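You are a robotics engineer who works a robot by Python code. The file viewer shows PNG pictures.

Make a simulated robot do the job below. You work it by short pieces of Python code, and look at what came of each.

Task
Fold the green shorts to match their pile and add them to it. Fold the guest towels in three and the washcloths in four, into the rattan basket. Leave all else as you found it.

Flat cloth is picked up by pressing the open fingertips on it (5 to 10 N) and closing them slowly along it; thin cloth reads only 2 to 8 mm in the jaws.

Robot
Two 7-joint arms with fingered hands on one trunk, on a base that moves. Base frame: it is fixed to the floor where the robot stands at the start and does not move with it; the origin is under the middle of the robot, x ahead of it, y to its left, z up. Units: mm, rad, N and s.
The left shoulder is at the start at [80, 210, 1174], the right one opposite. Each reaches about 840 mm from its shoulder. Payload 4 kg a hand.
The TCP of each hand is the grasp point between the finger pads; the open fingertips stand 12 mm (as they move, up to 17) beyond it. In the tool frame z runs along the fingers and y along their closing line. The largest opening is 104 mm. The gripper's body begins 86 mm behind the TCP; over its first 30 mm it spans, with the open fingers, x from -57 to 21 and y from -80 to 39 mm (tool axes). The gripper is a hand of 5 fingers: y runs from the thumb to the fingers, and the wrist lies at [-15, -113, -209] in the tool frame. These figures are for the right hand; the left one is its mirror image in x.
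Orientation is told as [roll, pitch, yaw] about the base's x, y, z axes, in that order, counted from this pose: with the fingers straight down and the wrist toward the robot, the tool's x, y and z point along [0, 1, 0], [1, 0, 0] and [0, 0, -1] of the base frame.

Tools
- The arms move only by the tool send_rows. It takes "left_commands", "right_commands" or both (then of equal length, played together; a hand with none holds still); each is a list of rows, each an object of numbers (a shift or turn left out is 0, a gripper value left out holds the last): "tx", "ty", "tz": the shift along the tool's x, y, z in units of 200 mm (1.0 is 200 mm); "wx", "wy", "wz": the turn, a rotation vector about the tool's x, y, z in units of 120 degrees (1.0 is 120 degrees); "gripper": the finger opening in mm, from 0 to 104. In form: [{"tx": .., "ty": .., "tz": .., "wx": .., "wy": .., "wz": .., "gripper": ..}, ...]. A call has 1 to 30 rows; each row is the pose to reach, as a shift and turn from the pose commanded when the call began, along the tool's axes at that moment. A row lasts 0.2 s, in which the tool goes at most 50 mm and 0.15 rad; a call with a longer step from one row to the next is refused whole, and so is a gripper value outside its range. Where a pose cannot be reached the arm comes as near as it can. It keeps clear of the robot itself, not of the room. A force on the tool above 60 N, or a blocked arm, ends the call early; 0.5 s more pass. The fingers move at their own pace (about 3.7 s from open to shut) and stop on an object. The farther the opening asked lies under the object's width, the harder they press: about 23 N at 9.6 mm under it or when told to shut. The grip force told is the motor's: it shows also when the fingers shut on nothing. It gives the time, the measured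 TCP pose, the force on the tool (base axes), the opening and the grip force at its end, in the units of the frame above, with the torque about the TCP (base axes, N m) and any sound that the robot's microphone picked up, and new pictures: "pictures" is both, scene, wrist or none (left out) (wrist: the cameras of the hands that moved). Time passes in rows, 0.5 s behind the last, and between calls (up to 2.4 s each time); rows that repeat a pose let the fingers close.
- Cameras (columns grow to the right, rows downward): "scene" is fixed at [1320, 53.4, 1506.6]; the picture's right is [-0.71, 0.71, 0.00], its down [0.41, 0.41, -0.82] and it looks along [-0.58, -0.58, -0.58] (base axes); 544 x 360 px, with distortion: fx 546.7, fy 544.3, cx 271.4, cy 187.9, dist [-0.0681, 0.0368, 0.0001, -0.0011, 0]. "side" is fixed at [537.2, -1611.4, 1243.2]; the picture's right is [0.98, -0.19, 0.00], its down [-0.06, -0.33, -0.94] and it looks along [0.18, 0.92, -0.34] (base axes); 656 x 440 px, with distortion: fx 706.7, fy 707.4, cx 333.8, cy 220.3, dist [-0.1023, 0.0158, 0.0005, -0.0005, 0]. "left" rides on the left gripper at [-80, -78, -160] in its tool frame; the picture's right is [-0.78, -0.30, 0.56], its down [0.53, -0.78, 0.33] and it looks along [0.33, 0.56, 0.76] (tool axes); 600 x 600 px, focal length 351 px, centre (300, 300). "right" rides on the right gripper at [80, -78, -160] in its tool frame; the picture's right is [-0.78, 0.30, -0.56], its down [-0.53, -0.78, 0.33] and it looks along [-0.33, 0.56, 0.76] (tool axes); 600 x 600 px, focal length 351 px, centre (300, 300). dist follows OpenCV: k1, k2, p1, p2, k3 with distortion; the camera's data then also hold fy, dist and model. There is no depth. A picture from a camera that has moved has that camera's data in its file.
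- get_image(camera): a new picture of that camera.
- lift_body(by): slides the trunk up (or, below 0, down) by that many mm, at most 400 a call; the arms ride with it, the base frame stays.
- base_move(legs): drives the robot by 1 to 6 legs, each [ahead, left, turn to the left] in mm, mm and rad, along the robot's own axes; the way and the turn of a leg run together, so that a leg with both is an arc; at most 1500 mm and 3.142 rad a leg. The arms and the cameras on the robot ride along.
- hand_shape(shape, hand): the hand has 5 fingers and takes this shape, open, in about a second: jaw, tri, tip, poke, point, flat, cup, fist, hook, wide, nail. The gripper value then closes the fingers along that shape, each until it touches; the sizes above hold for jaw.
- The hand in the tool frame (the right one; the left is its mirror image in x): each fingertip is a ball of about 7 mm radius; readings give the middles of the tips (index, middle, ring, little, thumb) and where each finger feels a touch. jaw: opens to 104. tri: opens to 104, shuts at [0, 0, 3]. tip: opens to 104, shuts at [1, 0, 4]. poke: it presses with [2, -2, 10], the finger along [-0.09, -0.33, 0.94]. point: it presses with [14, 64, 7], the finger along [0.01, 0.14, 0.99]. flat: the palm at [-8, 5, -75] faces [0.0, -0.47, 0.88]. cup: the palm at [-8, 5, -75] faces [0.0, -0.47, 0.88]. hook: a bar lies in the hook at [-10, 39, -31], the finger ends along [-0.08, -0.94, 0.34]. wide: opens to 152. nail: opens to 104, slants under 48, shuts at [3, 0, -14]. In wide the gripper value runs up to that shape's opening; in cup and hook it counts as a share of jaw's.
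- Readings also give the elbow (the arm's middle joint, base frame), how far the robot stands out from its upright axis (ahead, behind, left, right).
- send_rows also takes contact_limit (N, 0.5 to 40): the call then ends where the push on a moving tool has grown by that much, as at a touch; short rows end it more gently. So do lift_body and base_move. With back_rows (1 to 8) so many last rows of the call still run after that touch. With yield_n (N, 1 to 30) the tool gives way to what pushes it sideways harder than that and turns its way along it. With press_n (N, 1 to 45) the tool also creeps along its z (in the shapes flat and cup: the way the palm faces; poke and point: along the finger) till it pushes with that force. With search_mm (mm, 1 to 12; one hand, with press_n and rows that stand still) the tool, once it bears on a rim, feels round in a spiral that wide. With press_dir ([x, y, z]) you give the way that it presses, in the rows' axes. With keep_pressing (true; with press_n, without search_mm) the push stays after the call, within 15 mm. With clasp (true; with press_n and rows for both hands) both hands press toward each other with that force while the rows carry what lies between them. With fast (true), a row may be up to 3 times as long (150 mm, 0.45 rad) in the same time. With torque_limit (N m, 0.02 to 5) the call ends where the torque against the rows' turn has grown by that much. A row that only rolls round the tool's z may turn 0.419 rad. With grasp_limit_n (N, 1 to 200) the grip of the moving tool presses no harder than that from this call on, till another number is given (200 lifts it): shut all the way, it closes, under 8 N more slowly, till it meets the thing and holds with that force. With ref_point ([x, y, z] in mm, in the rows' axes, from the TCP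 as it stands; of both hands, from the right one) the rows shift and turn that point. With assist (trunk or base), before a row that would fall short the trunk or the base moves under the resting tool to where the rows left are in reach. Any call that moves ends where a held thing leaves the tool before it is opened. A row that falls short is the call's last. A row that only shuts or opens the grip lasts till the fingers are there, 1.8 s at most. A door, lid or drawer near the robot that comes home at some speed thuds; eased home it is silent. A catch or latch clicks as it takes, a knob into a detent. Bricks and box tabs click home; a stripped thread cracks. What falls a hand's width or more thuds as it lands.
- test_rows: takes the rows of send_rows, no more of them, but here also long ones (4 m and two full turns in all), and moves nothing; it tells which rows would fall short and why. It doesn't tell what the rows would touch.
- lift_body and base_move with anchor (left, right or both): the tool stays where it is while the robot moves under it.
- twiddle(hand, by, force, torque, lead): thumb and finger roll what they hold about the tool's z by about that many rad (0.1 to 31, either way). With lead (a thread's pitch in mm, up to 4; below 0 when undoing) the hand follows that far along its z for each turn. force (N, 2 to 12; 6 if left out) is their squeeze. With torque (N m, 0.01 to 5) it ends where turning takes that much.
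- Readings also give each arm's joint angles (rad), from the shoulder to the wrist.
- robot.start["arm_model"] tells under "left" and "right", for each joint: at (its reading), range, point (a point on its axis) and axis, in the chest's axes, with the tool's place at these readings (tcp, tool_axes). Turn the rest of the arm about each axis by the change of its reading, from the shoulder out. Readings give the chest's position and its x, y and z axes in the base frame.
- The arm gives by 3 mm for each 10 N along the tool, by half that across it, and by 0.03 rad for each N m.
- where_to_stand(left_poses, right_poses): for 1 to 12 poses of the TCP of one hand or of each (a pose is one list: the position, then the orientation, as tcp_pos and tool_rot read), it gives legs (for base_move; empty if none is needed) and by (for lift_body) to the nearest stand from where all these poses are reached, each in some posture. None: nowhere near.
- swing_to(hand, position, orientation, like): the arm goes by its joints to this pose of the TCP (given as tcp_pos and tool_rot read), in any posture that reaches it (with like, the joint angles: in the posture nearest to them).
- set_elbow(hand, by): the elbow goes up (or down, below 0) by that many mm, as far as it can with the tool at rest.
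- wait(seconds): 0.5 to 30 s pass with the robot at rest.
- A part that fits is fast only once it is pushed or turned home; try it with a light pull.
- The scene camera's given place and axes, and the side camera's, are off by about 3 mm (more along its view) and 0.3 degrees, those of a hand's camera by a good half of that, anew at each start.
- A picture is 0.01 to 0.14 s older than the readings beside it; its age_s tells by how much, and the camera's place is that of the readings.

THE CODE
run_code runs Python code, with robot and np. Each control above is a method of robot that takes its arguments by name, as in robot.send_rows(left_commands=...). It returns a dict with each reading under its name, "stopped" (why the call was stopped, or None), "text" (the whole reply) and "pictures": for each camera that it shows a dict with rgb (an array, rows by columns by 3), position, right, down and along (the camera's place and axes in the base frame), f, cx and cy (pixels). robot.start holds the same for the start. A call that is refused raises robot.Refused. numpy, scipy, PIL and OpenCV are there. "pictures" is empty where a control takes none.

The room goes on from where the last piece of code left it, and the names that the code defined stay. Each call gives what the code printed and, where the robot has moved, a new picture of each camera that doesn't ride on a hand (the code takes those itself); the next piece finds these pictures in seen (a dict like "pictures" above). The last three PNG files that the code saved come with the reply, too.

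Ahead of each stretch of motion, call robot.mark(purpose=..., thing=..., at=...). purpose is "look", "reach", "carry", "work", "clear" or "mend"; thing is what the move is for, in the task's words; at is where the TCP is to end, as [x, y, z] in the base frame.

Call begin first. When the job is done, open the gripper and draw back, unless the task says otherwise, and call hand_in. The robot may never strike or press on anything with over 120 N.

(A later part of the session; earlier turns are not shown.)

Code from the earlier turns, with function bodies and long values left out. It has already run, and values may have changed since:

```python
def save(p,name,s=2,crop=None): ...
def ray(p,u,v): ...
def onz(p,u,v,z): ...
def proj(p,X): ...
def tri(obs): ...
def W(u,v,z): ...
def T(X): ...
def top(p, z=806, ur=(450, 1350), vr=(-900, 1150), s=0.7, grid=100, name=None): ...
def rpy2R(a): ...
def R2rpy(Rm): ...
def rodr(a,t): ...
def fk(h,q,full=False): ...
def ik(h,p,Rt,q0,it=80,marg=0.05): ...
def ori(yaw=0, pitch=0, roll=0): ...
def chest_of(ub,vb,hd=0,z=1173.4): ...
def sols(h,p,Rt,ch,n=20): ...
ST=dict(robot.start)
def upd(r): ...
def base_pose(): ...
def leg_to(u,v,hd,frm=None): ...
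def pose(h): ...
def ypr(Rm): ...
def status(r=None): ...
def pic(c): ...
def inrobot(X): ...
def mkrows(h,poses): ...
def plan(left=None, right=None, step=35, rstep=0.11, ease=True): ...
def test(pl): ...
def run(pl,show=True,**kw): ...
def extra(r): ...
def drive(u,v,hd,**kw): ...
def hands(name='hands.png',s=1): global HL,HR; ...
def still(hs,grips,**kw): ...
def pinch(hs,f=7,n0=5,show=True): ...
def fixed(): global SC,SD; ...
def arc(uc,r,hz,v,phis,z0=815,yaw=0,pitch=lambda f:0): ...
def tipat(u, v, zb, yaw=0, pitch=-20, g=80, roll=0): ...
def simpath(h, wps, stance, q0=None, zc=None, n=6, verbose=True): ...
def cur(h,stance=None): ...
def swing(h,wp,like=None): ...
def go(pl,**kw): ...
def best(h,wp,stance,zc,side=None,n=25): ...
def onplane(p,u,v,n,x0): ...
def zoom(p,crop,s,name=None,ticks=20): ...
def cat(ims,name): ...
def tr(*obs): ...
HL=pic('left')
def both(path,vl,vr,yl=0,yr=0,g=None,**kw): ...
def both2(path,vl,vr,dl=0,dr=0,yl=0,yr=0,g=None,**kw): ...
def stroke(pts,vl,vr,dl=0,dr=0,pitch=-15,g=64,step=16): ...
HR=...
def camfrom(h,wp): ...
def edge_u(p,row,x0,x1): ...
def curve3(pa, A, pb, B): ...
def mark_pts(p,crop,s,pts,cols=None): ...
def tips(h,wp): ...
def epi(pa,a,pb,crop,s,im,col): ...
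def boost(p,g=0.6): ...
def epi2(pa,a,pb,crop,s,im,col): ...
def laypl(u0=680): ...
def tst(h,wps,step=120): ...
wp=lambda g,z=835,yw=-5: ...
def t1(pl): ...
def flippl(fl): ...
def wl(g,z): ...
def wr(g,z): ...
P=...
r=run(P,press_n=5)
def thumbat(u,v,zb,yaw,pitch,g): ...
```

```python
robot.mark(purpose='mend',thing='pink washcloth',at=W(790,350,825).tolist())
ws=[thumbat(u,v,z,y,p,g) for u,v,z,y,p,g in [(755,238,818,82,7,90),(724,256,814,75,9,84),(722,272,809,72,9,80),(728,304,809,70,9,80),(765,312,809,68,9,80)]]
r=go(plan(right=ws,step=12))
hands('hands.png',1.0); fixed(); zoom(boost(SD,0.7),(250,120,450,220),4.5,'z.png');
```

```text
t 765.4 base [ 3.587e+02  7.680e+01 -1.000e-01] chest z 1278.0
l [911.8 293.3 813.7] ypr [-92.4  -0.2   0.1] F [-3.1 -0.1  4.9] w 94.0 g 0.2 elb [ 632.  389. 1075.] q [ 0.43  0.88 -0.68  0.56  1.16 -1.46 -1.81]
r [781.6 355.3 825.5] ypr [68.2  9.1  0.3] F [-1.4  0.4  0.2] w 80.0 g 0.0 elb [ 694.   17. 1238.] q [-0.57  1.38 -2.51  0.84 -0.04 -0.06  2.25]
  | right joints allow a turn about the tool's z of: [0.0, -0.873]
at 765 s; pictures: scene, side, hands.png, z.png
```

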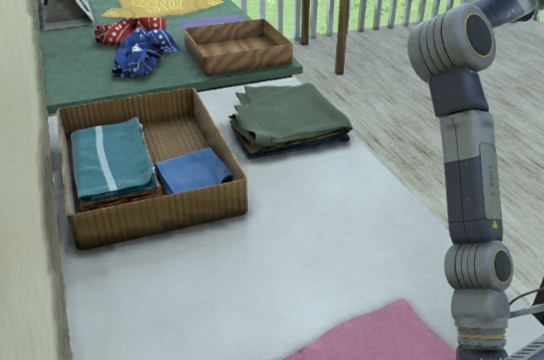

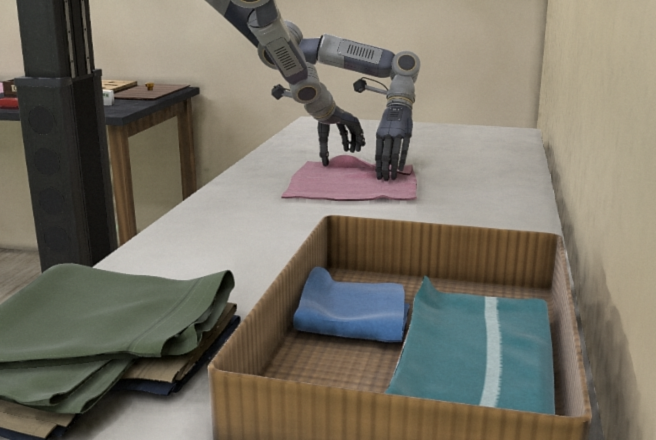

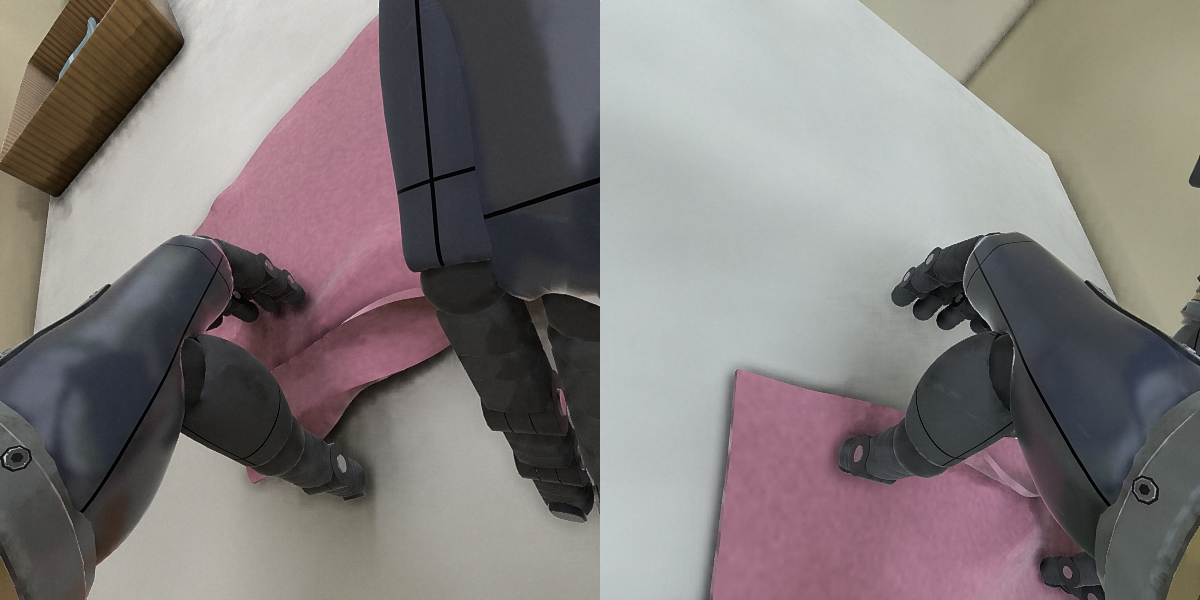

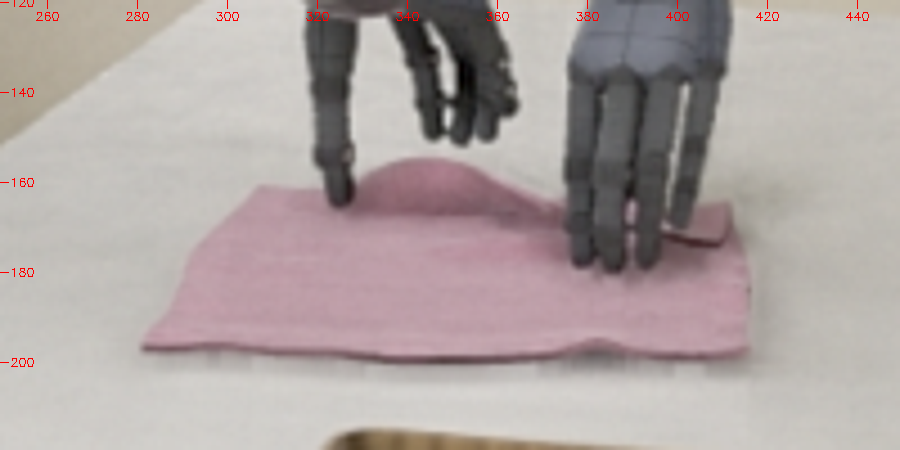

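```python
def fingat(u,v,zb,yaw,pitch,roll,g):
    off=T(ori(yaw,pitch,roll)@np.array([11,g/2+7.5,4])); return (u-off[0],v-off[1],zb+7-off[2],yaw,pitch,roll,g)
Ls=[fingat(*a) for a in [(920,238,835,-90,-3,-3,85),(880,245,845,-86,-6,-6,75),(815,262,830,-82,-8,-8,70),(808,275,810,-80,-8,-8,70),(815,308,810,-80,-8,-8,70),(870,314,810,-80,-8,-8,70),(918,318,810,-78,-8,-8,70)]]
Rs=[(765,335,875,66,10,0,60),(740,220,920,50,12,0,45),(780,120,940,22,10,0,38),(820,105,940,5,4,0,38),(825,105,940,0,2,0,38),(825,105,940,0,2,0,38),(825,105,940,0,2,0,38)]
robot.mark(purpose='mend',thing='pink washcloth',at=W(*Ls[-1][:3]).tolist())
r=go(plan(left=Ls[:3],right=Rs[:3],step=30))
if r is not None: r=go(plan(left=Ls[3:],right=Rs[3:],step=14))
hands('hands.png',1.0); fixed(); zoom(boost(SD,0.7),(250,120,450,220),4.5,'z.png');
```

```text
t 769.2 base [ 3.587e+02  7.680e+01 -1.000e-01] chest z 1278.8
l [799.4 301.9 845.6] ypr [-82.   -8.4  -8.1] F [-0.8 -0.5 -1.4] w 70.2 g 0.1 elb [ 533.  395. 1016.] q [ 0.76  0.55 -0.79  1.28  0.9  -1.71 -1.32]
r [778.3 119.7 939.5] ypr [21.8 10.3 -0. ] F [-0.8 -1.  -0.8] w 37.8 g 0.1 elb [ 734. -183. 1293.] q [ 0.11  1.58 -2.22  1.91  0.38 -1.12  2.  ]
  | left joints allow a turn about the tool's z of: [2.094, -2.618]
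  | right joints allow a turn about the tool's z of: [1.745, -6.283]
t 772.7 base [ 3.587e+02  7.680e+01 -1.000e-01] chest z 1278.1
l [899.8 356.5 827.9] ypr [-77.8  -8.2  -8. ] F [-2.5  0.4 -1.5] w 70.2 g 0.2 elb [ 625.  411. 1080.] q [ 0.53  0.9  -0.69  0.62  1.04 -1.51 -1.51]
r [825.5 104.6 939.7] ypr [-0.1  2.   0. ] F [-1.5 -0.4  0.3] w 37.8 g 0.0 elb [ 736. -170. 1295.] q [ 0.06  1.59 -2.09  1.68  0.79 -1.21  1.96]
  | left joints allow a turn about the tool's z of: [0.349, -3.316]
  | right joints allow a turn about the tool's z of: [1.92, -1.047]
at 773 s; pictures: scene, side, hands.png, z.png
```

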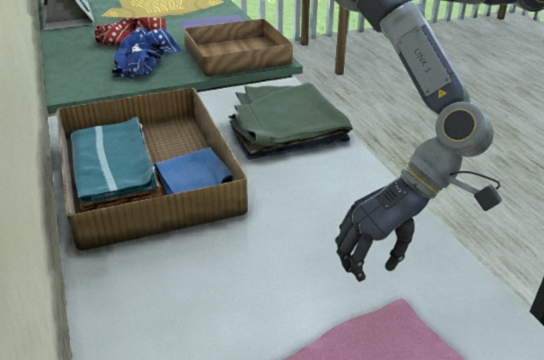

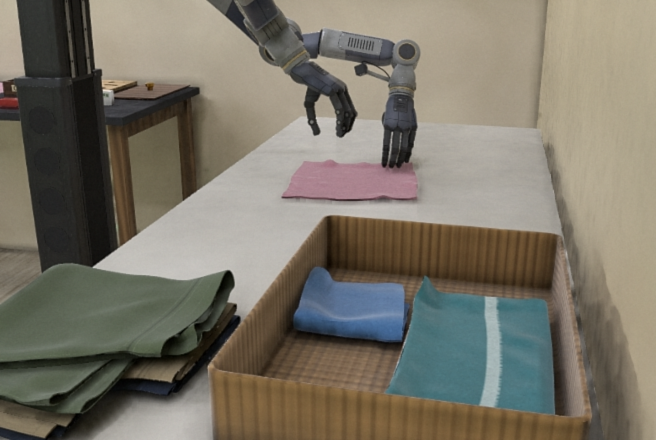

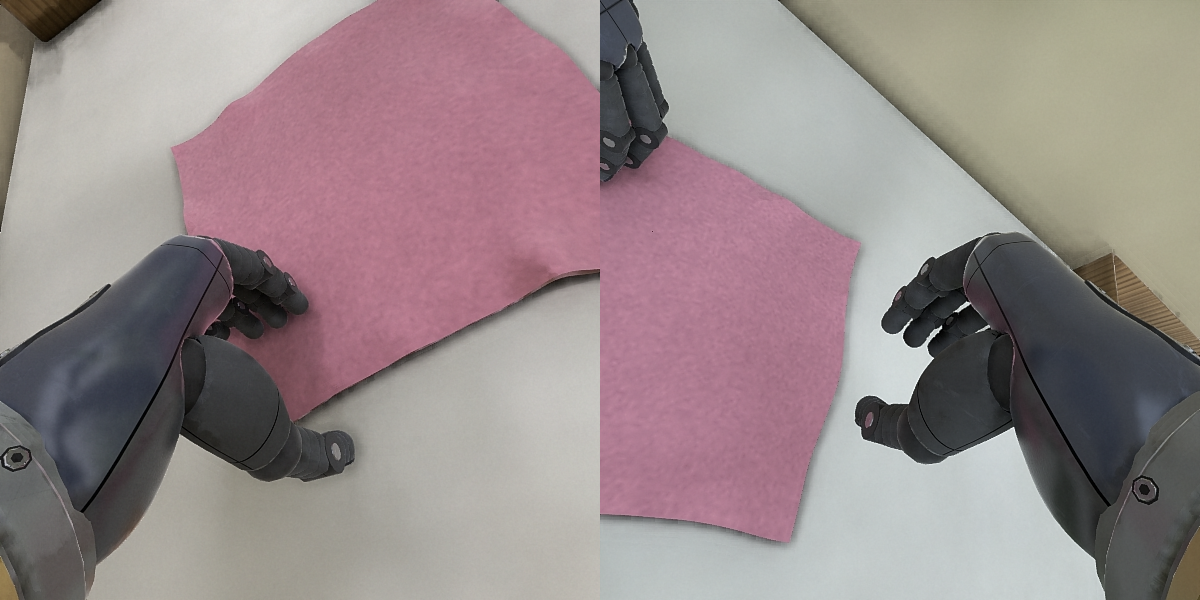

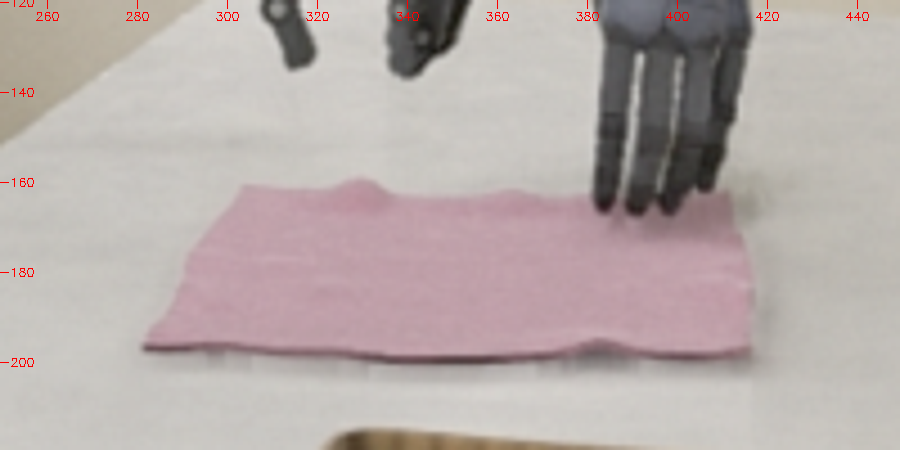

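```python
robot.mark(purpose='reach',thing='pink washcloth',at=W(845,325,815).tolist())
r=go(plan(left=[(890,352,875,-68,-4,-5,60),(860,335,925,-32,2,0,45),(838,325,938,0,2,0,38)],step=30))
hands('hands.png',1.0); fixed()
cat([top(HL,806,(660,1020),(40,420),2,50),top(HR,806,(660,1020),(40,420),2,50)],'top.png')
```

```text
t 776.2 base [ 3.587e+02  7.680e+01 -1.000e-01] chest z 1279.0
l [837.4 325.3 939. ] ypr [ 0.2  2.3 -0.4] F [-2.   0.3 -0.8] w 37.8 g 0.1 elb [461. 324. 982.] q [ 0.77  0.2  -0.64  1.92  0.19 -1.39 -0.06]
r [825.7 104.4 939.6] ypr [-0.1  2.   0. ] F [-1.3 -0.1  0. ] w 37.8 g 0.2 elb [ 736. -170. 1295.] q [ 0.06  1.59 -2.1   1.68  0.79 -1.2   1.96]
  | left joints allow a turn about the tool's z of: [3.491, -1.396]
at 776 s; pictures: scene, side, hands.png, top.png
```

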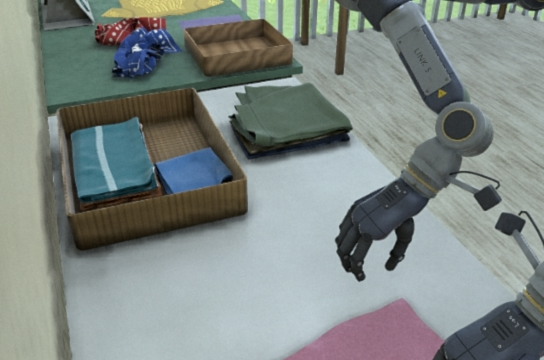

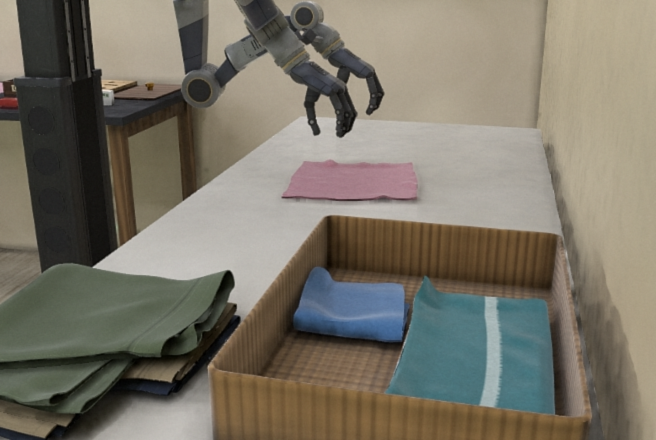

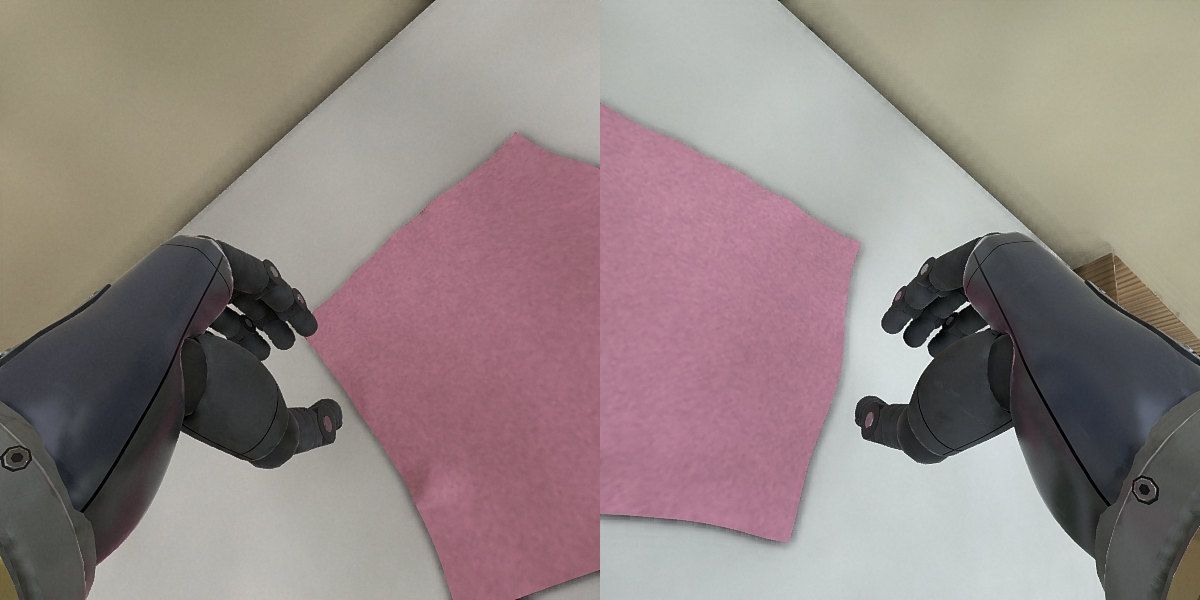

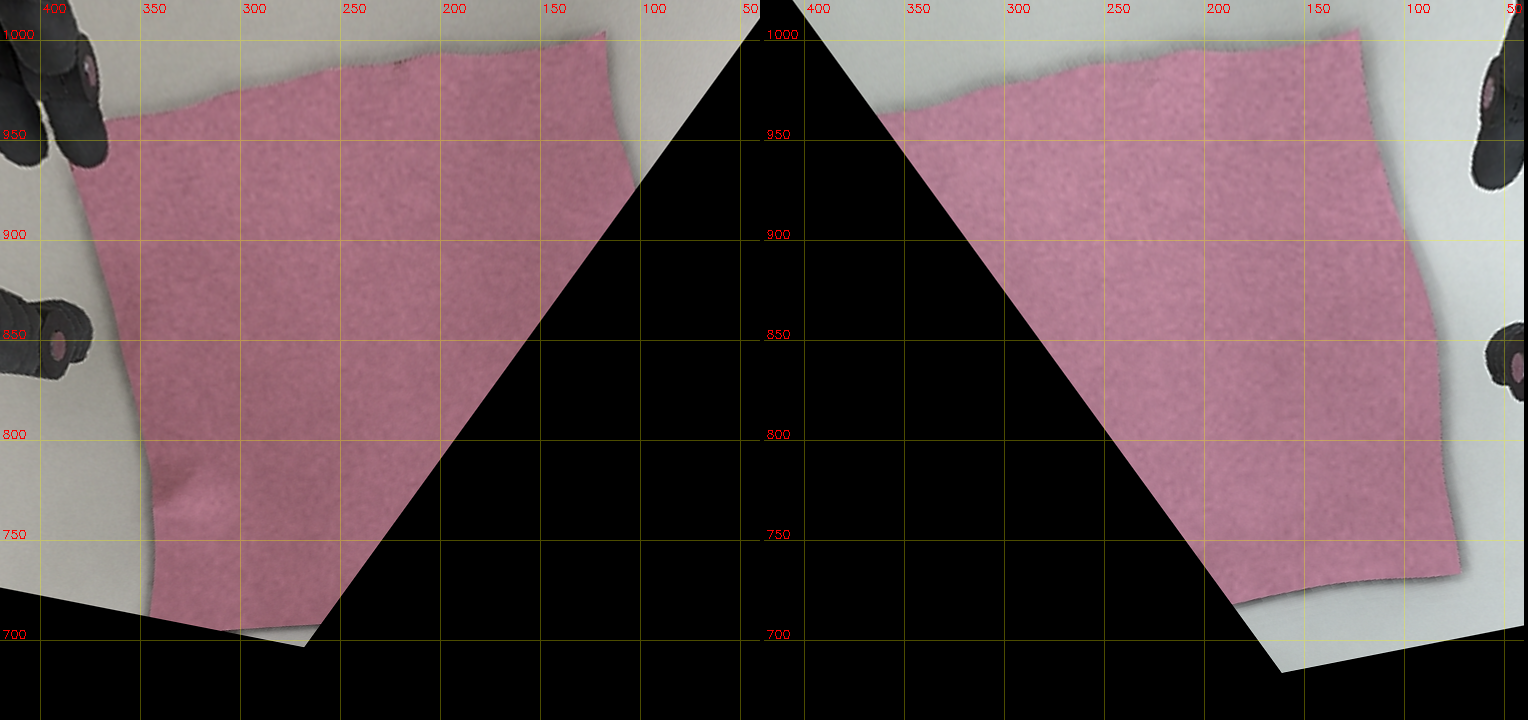

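```python
robot.mark(purpose='reach',thing='pink washcloth',at=W(833,320,815).tolist())
r=go(plan(left=[(835,322,880,7,2,0,38),(833,320,845,10,2,0,38),(833,320,819,10,2,0,38)],right=[(855,122,880,7,2,0,38),(867,129,845,10,2,0,38),(867,129,819,10,2,0,38)],step=25),show=False)
if r is not None:
    robot.mark(purpose='work',thing='pink washcloth',at=W(833,320,815).tolist())
    r=pinch(['left','right'],f=8,n0=4)
    if min(ST['left_gripper_width'],ST['right_gripper_width'])>4:
        robot.mark(purpose='work',thing='pink washcloth',at=W(925,160,968).tolist())
        r=go(plan(left=[(836,319,848,10,4,0),(858,295,905,8,12,0),(900,225,958,3,20,0),(925,157,968,0,24,0)],
                  right=[(870,129,848,10,4,0),(885,103,905,8,12,0),(910,32,958,3,20,0),(925,-37,968,0,24,0)],step=26))
hands('hands.png',1.0); fixed(); zoom(SD,(250,60,450,240),4,'side.png');
```

```text
pressed [([832.8, 320.0, 813.8], 7.4), ([866.3, 129.5, 815.0], 7.7)] None
t 782.5 base [ 3.587e+02  7.680e+01 -1.000e-01] chest z 1277.9
l [833.4 320.5 811.7] ypr [9.8 2.4 0.3] F [1.2 1.1 7.4] w 10.1 g 22.7 elb [413. 279. 978.] q [ 0.76 -0.02 -0.65  1.65 -0.06 -0.94  0.07]
r [867.4 129.5 813.4] ypr [10.   2.2  0.1] F [-0.8  0.4 10.1] w 7.4 g 23.3 elb [ 728. -146. 1200.] q [-0.02  1.27 -2.18  1.24  0.55 -0.87  1.81]
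  | left_mean force: [1.34, -0.46, 7.33]
  | right_mean force: [-0.36, 0.53, 7.64]
  | left joints allow a turn about the tool's z of: [3.491, -2.793]
  | right joints allow a turn about the tool's z of: [1.571, -2.094]
t 786.1 base [ 3.587e+02  7.680e+01 -1.000e-01] chest z 1279.0
l [924.9 157.8 962.2] ypr [ 0.2 23.3 -0.1] F [ 0.2  0.4 -1. ] w 4.3 g 22.9 elb [507. 327. 989.] q [ 0.35  0.31 -0.86  1.72 -0.34 -1.03  0.64]
r [924.3 -36.4 964.1] ypr [ 0.2 23.4 -0.2] F [-1.2  0.9 -1. ] w 3.9 g 22.9 elb [ 695. -290. 1290.] q [ 0.49  1.57 -2.23  1.77  0.15 -1.09  2.07]
  | left joints allow a turn about the tool's z of: [4.014, -2.967]
  | right joints allow a turn about the tool's z of: [2.094, -6.109]
at 787 s; pictures: scene, side, hands.png, side.png
```

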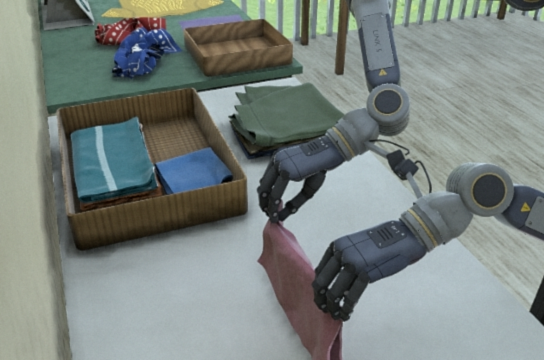

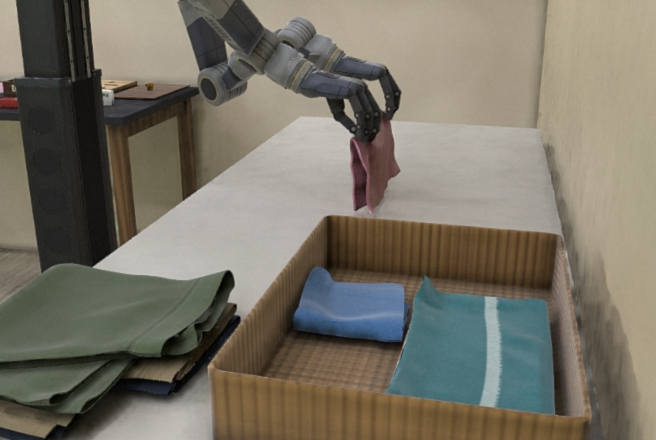

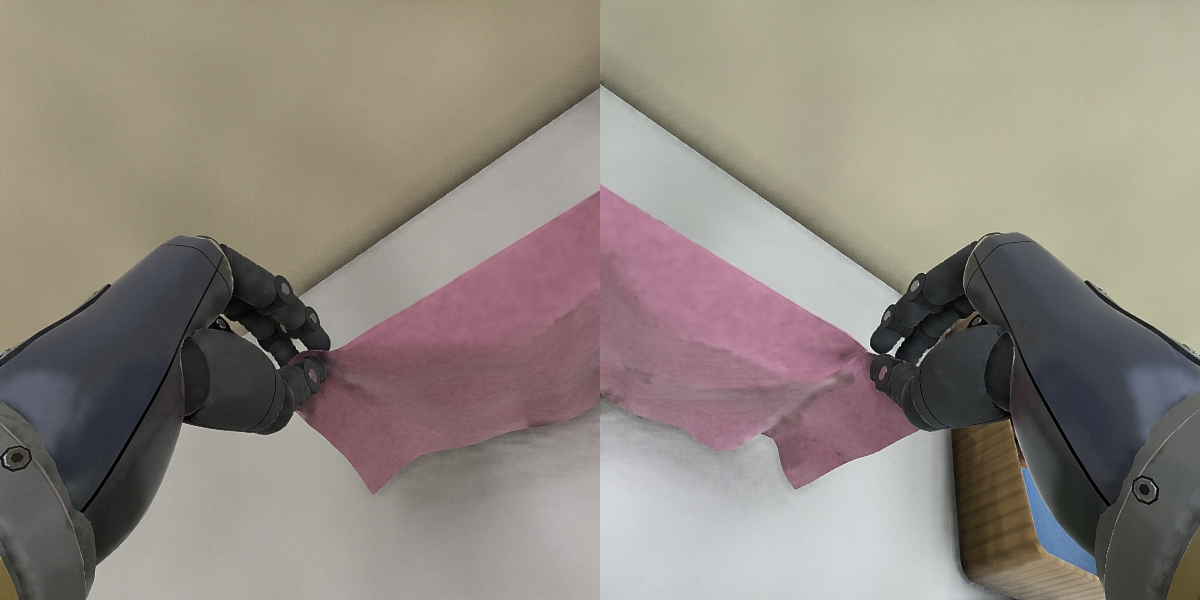

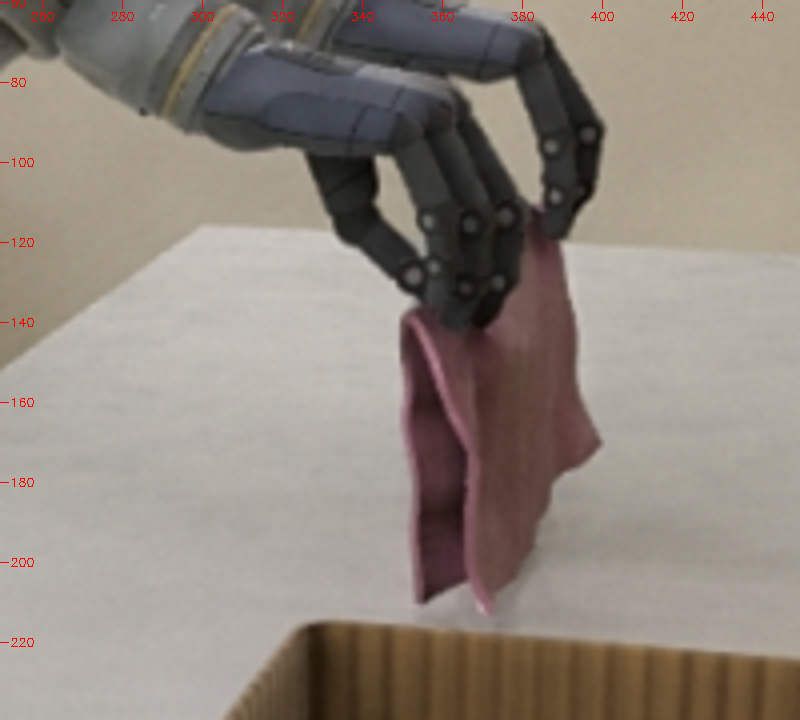

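```python
u0=925; vl,vr=157.5,-37
robot.mark(purpose='work',thing='pink washcloth',at=W(u0-146,vl,824).tolist())
r=go(both([(u0-18,942,24),(u0-54,922,24),(u0-96,893,24),(u0-129,855,24),(u0-146,824,24)],vl,vr,step=18))
hands('hands.png',1.0); fixed(); cat([zoom(boost(SC,0.7),(260,210,450,360),4),zoom(SD,(240,130,420,240),5)],'z.png')
```

```text
t 789.7 base [ 3.587e+02  7.680e+01 -1.000e-01] chest z 1278.8
l [779.  157.5 824.5] ypr [-0.4 24.2  0.1] F [1.2 1.4 1.4] w 4.3 g 22.6 elb [ 296.  222. 1021.] q [ 0.5  -0.49 -0.67  1.72 -0.82 -0.31  0.58]
r [779.4 -36.9 824.2] ypr [-0.  24.4  0.1] F [-1.1 -0.1  0.5] w 3.9 g 23.3 elb [ 653. -291. 1139.] q [ 0.59  1.03 -2.55  1.74 -0.4  -1.43  2.24]
  | left joints allow a turn about the tool's z of: [3.316, 0.0]
  | right joints allow a turn about the tool's z of: [2.269, -5.76]
at 790 s; pictures: scene, side, hands.png, z.png
```

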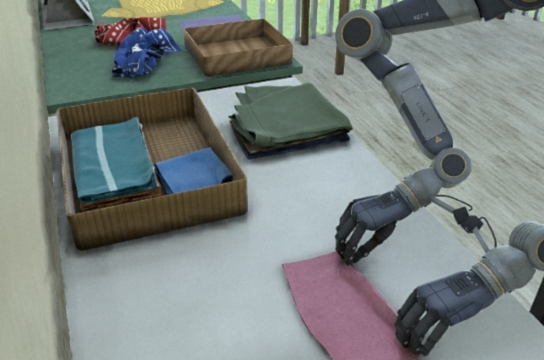

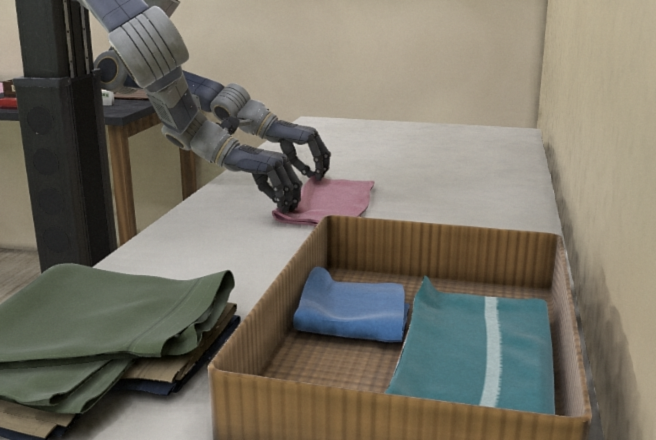

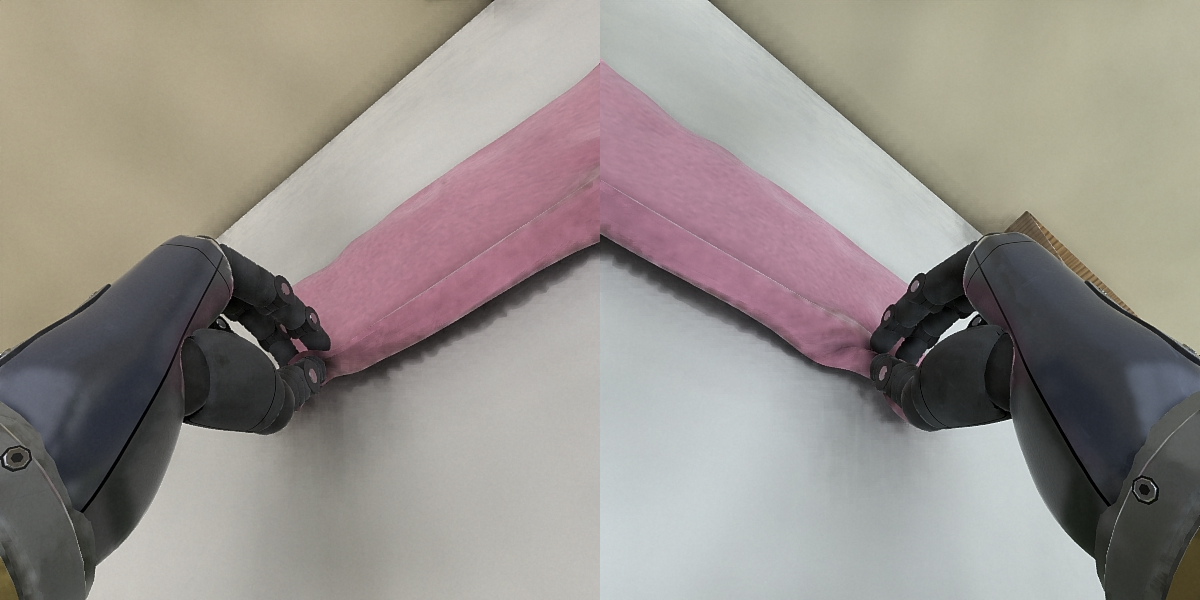

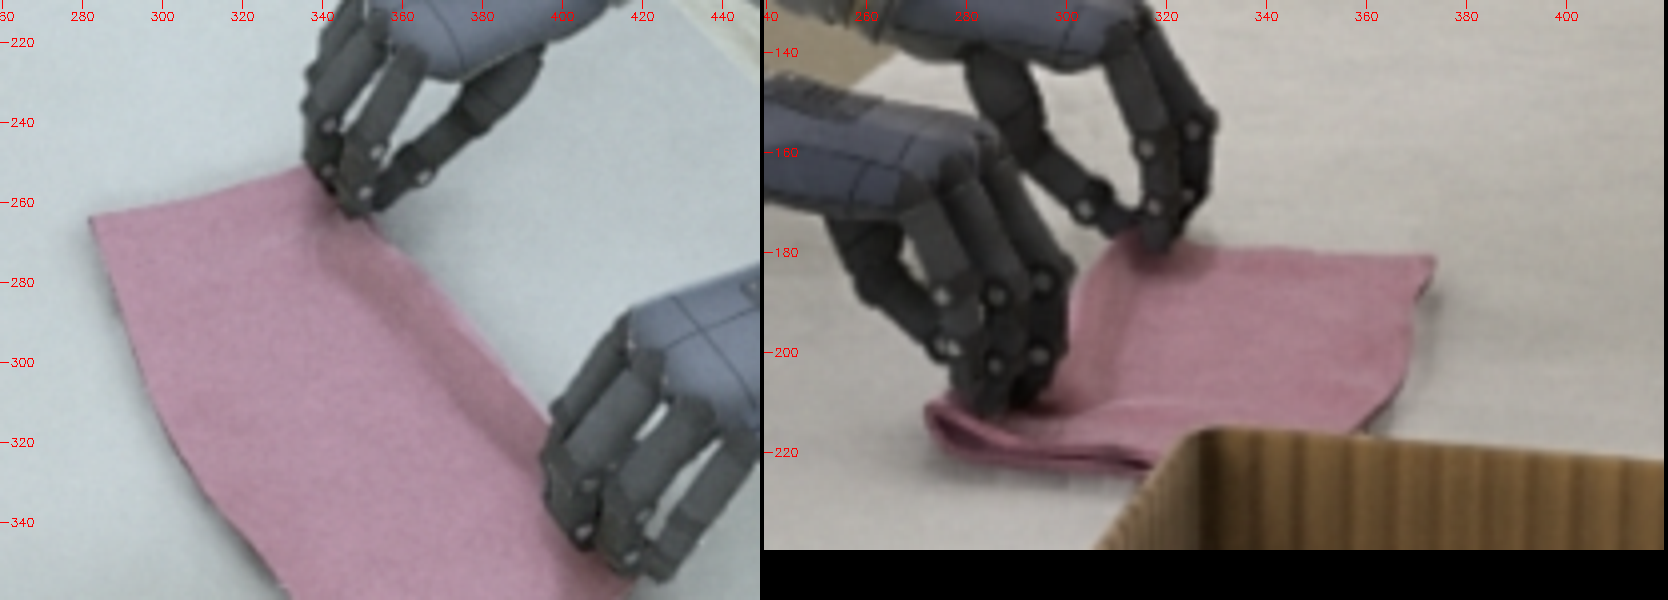

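```python
robot.mark(purpose='clear',thing='pink washcloth',at=W(785,-40,945).tolist())
r=still(['left','right'],[12,18,24])
r=go(plan(left=[(775,157,850,0,22,0,28),(772,175,895,0,18,0,36),(770,232,965,0,12,0,42)],right=[(774,-37,850,0,22,0,28),(772,-39,890,6,15,0,36),(785,-40,945,20,6,0,42)],step=28))
hands('hands.png',1.0); fixed(); zoom(SD,(220,140,420,240),4,'side.png')
cat([top(HL,812,(680,1000),(-160,280),1.6,50),top(HR,812,(680,1000),(-160,280),1.6,50)],'top.png')
```

```text
t 793.4 base [ 3.587e+02  7.680e+01 -1.000e-01] chest z 1278.5
l [769.8 232.9 964.9] ypr [ 0.3 12.1  0. ] F [-2.5  0.2  0. ] w 39.8 g 0.1 elb [357. 263. 990.] q [ 0.39 -0.22 -0.53  2.25 -0.19 -1.19  0.07]
r [785.5 -40.1 945.2] ypr [19.9  6.   0.3] F [-0.9  0.7  0.1] w 39.8 g 0.0 elb [ 651. -343. 1320.] q [ 0.72  1.67 -2.28  2.1   0.26 -0.8   1.79]
  | left joints allow a turn about the tool's z of: [4.538, -1.047]
  | right joints allow a turn about the tool's z of: [1.92, -0.349]
at 793 s; pictures: scene, side, hands.png, side.png, top.png
```

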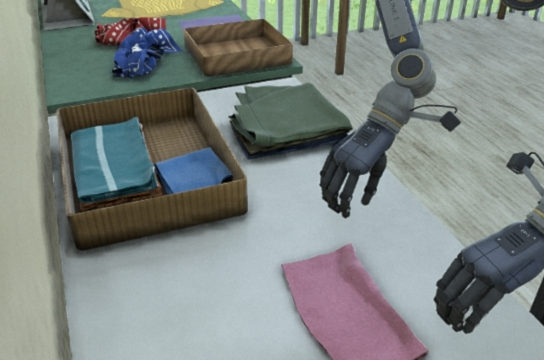

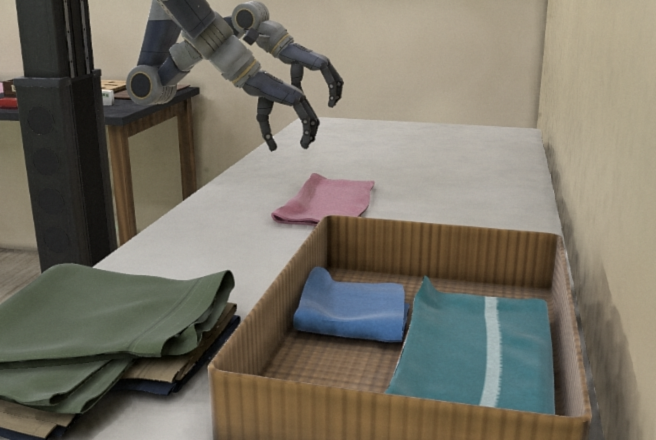

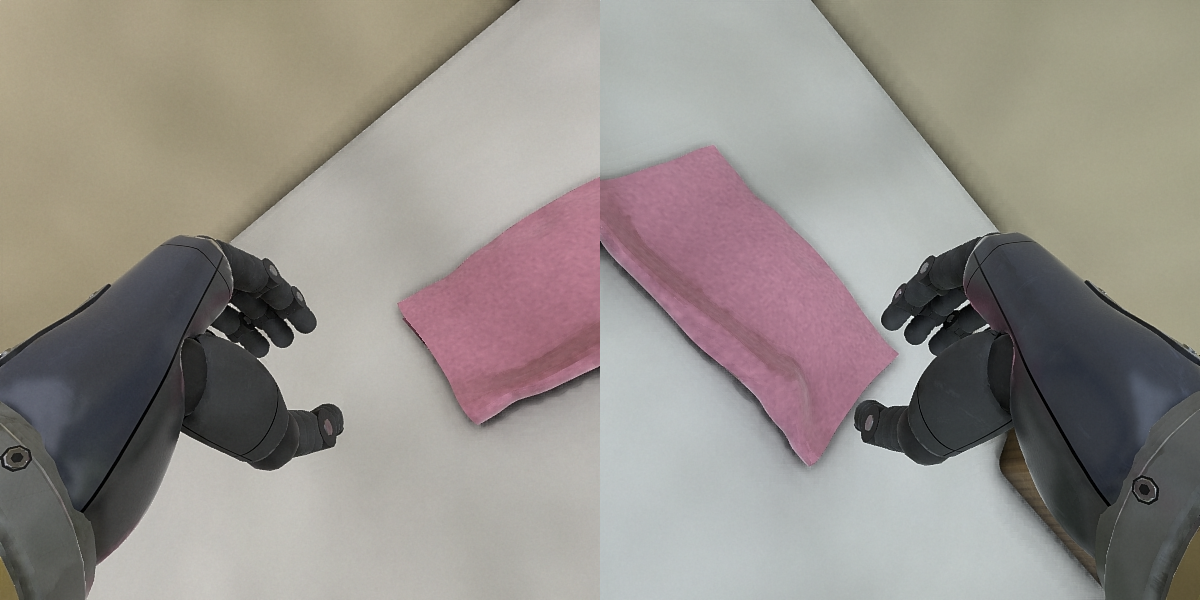

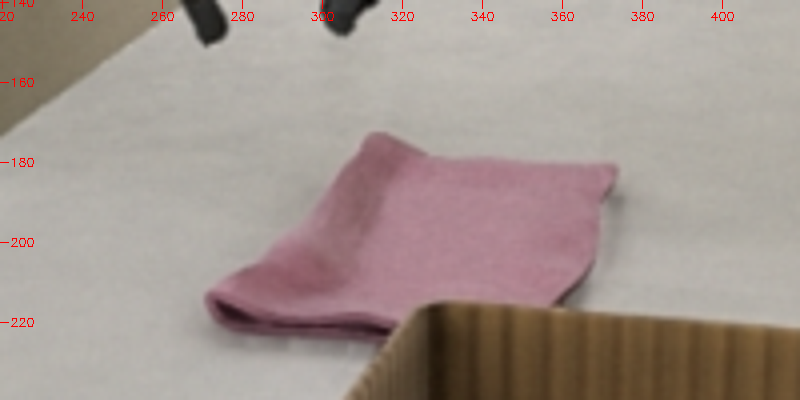

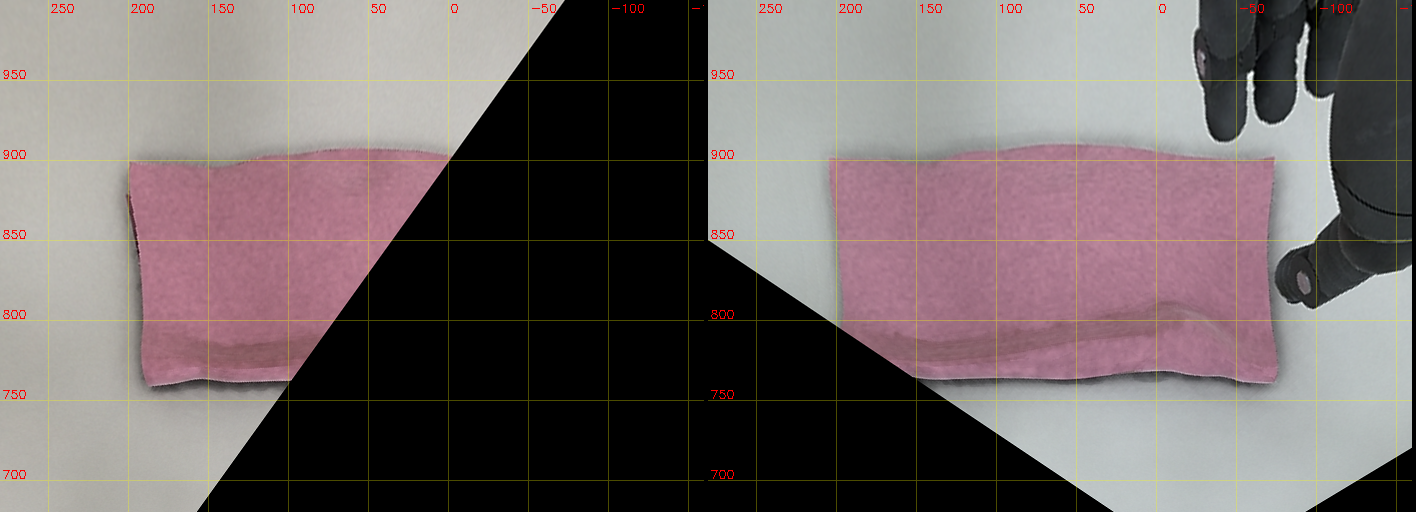

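```python
Rw=[(810,-15,935,52,6,0,44),(828,35,895,82,3,0,44),(832,51,855,90,2,0,44),(832,51,824,90,2,0,44)]
Lw=[(755,290,1000,0,12,0,42),(745,335,1030,0,12,0,42),(742,345,1035,0,12,0,42),(742,345,1035,0,12,0,42)]
t1(plan(left=Lw,right=Rw,step=25))
du,dv=358.7-455,76.8+520
path=[(-670,1050,0),(-672,964,-5),(-655,942,-10),(-615,922,-15),(-573,893,-20),(-540,858,-22),(-523,834,-22)]
t1(plan(left=Lw+[Lw[-1]]*8,right=Rw+[(840,40,975,90,0,0)]+[(986+du,v+dv,z,90,p,0) for v,z,p in path],step=35))
```

```text
15 every row is in reach
31 every row is in reach
at 793 s; pictures: scene, side
```

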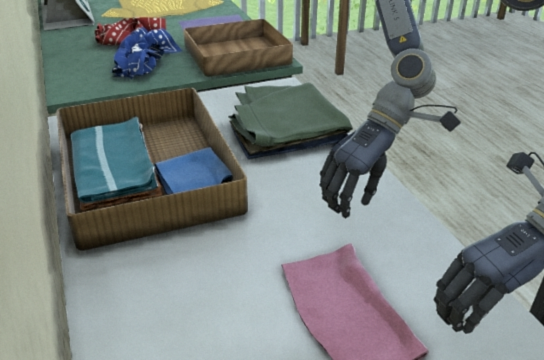

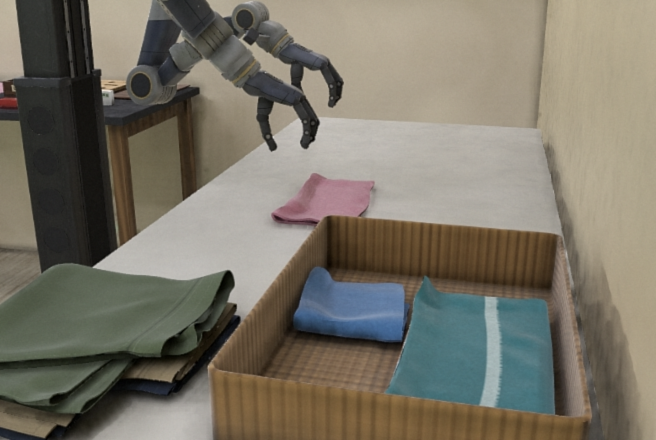

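```python
robot.mark(purpose='reach',thing='pink washcloth',at=W(832,51,818).tolist())
r=go(plan(left=Lw,right=Rw,step=25),show=False)
if r is not None:
    robot.mark(purpose='work',thing='pink washcloth',at=W(832,51,818).tolist())
    r=pinch(['right'],f=9,n0=4)
hands('hands.png',1.0); fixed()
cat([zoom(boost(SC,0.7),(270,230,440,360),5),top(SC,812,(680,1000),(-160,280),1.6,50)],'z.png')
```

```text
pressed [([832.5, 51.6, 817.6], 6.8)] None
t 802.5 base [ 3.587e+02  7.680e+01 -1.000e-01] chest z 1278.1
l [ 741.8  345.2 1035. ] ypr [-0.1 12.2 -0.1] F [-0.3  1.5 -0.5] w 39.8 g 0.1 elb [422. 277. 978.] q [ 0.69  0.01 -0.22  2.41  0.36 -1.61 -0.3 ]
r [833.5  52.8 816.5] ypr [90.   2.  -0.4] F [-2.3  1.1  8.2] w 12.5 g 22.9 elb [ 721. -230. 1243.] q [ 0.28  1.4  -2.4   1.13 -0.2   0.49  1.42]
  | left_mean force: [0.33, 1.54, -0.44]
  | right_mean force: [-0.4, 1.66, 8.97]
  | right joints allow a turn about the tool's z of: [3.84, -1.571]
at 803 s; pictures: scene, side, hands.png, z.png
```

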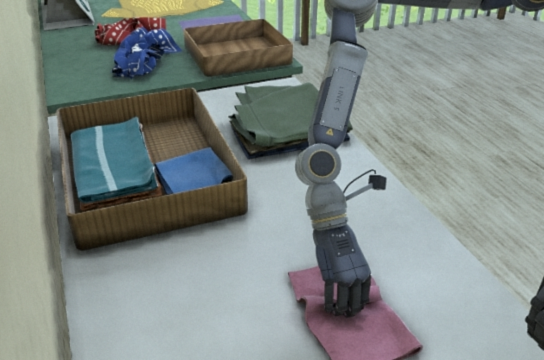

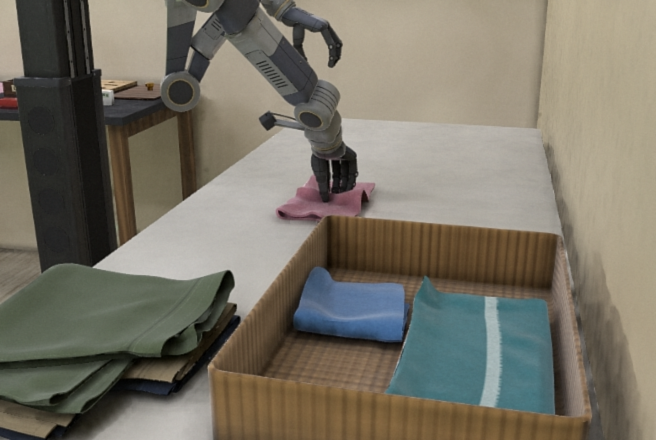

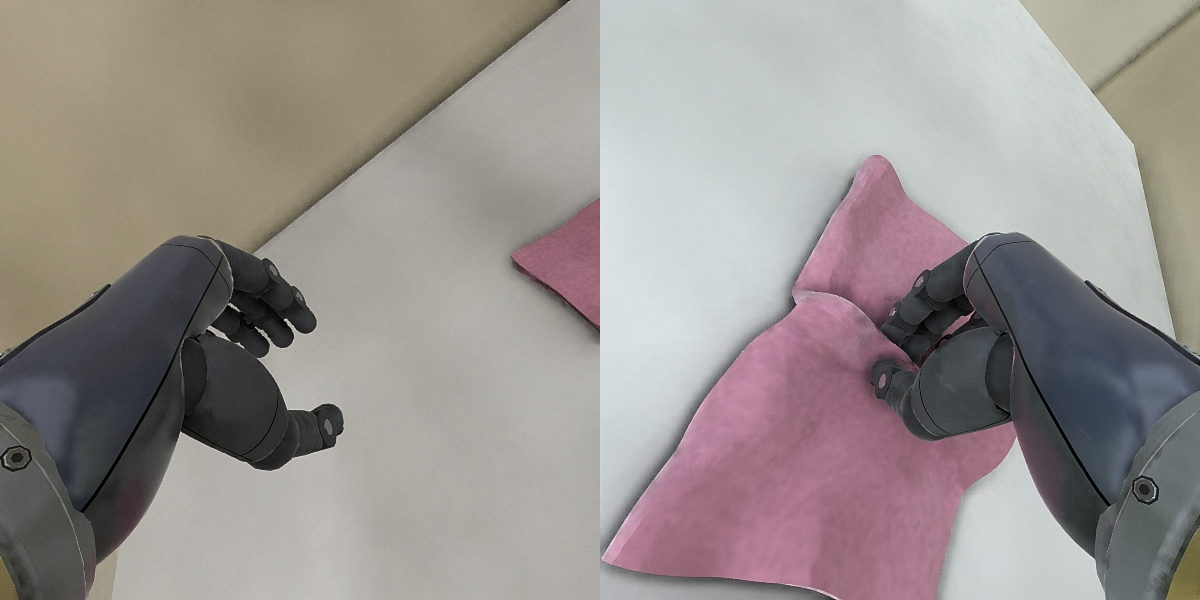

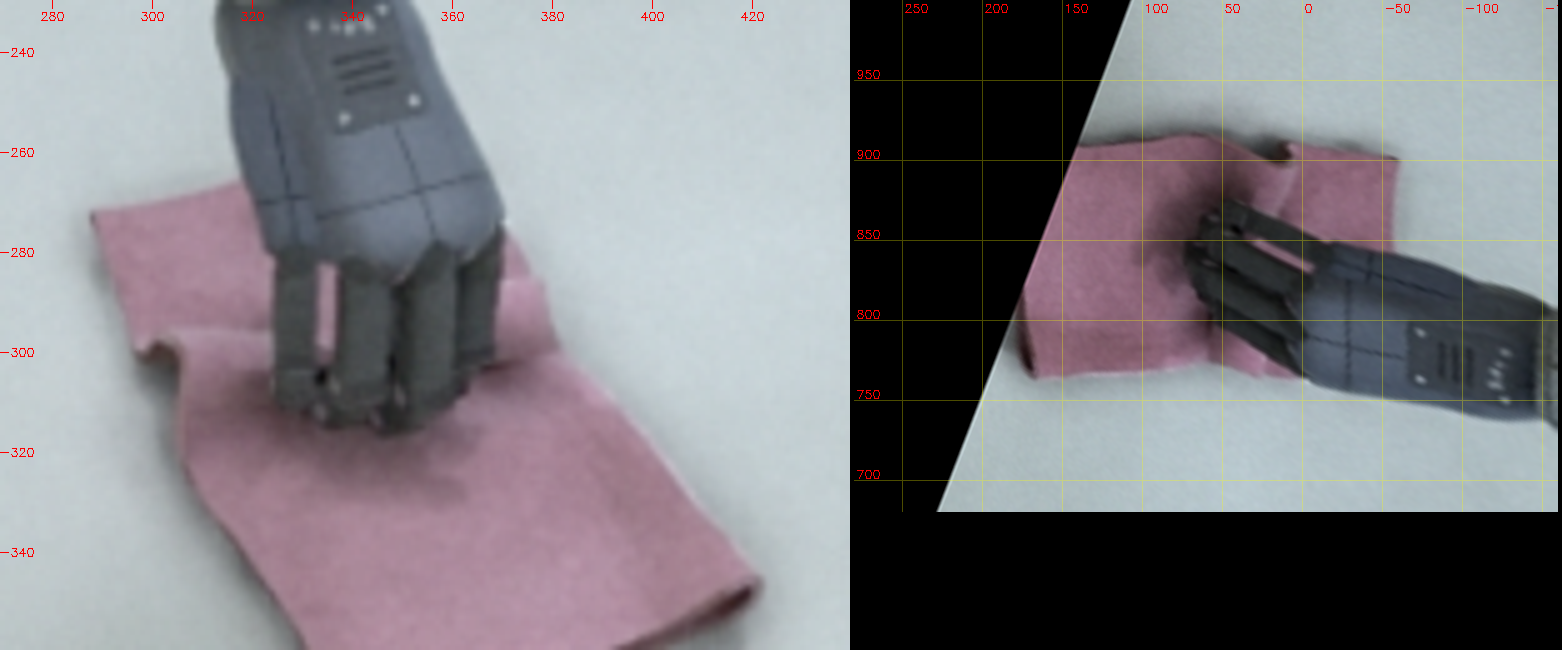

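```python
robot.mark(purpose='work',thing='pink washcloth',at=W(840,50,975).tolist())
r=go(plan(right=[(833,53,850,90,2,0),(835,53,920,90,0,0),(840,50,978,90,0,0)],step=22))
hands('hands.png',1.0); fixed()
cat([zoom(boost(SC,0.7),(260,190,420,350),5,ticks=10),zoom(boost(SD,0.7),(265,95,395,215),6.5,ticks=10)],'z.png')
```

```text
t 804.9 base [ 3.587e+02  7.680e+01 -1.000e-01] chest z 1278.7
l [ 742.3  345.2 1034.9] ypr [-0.1 12.1 -0.1] F [-0.5  2.2 -0.5] w 39.8 g 0.0 elb [421. 277. 979.] q [ 0.69  0.   -0.22  2.41  0.36 -1.61 -0.31]
r [840.   49.1 974.1] ypr [90.  -0.2  0.3] F [-0.3  0.6 -1. ] w 7.0 g 23.4 elb [ 702. -245. 1371.] q [ 0.35  1.84 -2.31  1.41 -0.28  0.61  1.76]
  | right joints allow a turn about the tool's z of: [0.349, -4.189]
at 806 s; pictures: scene, side, hands.png, z.png
```

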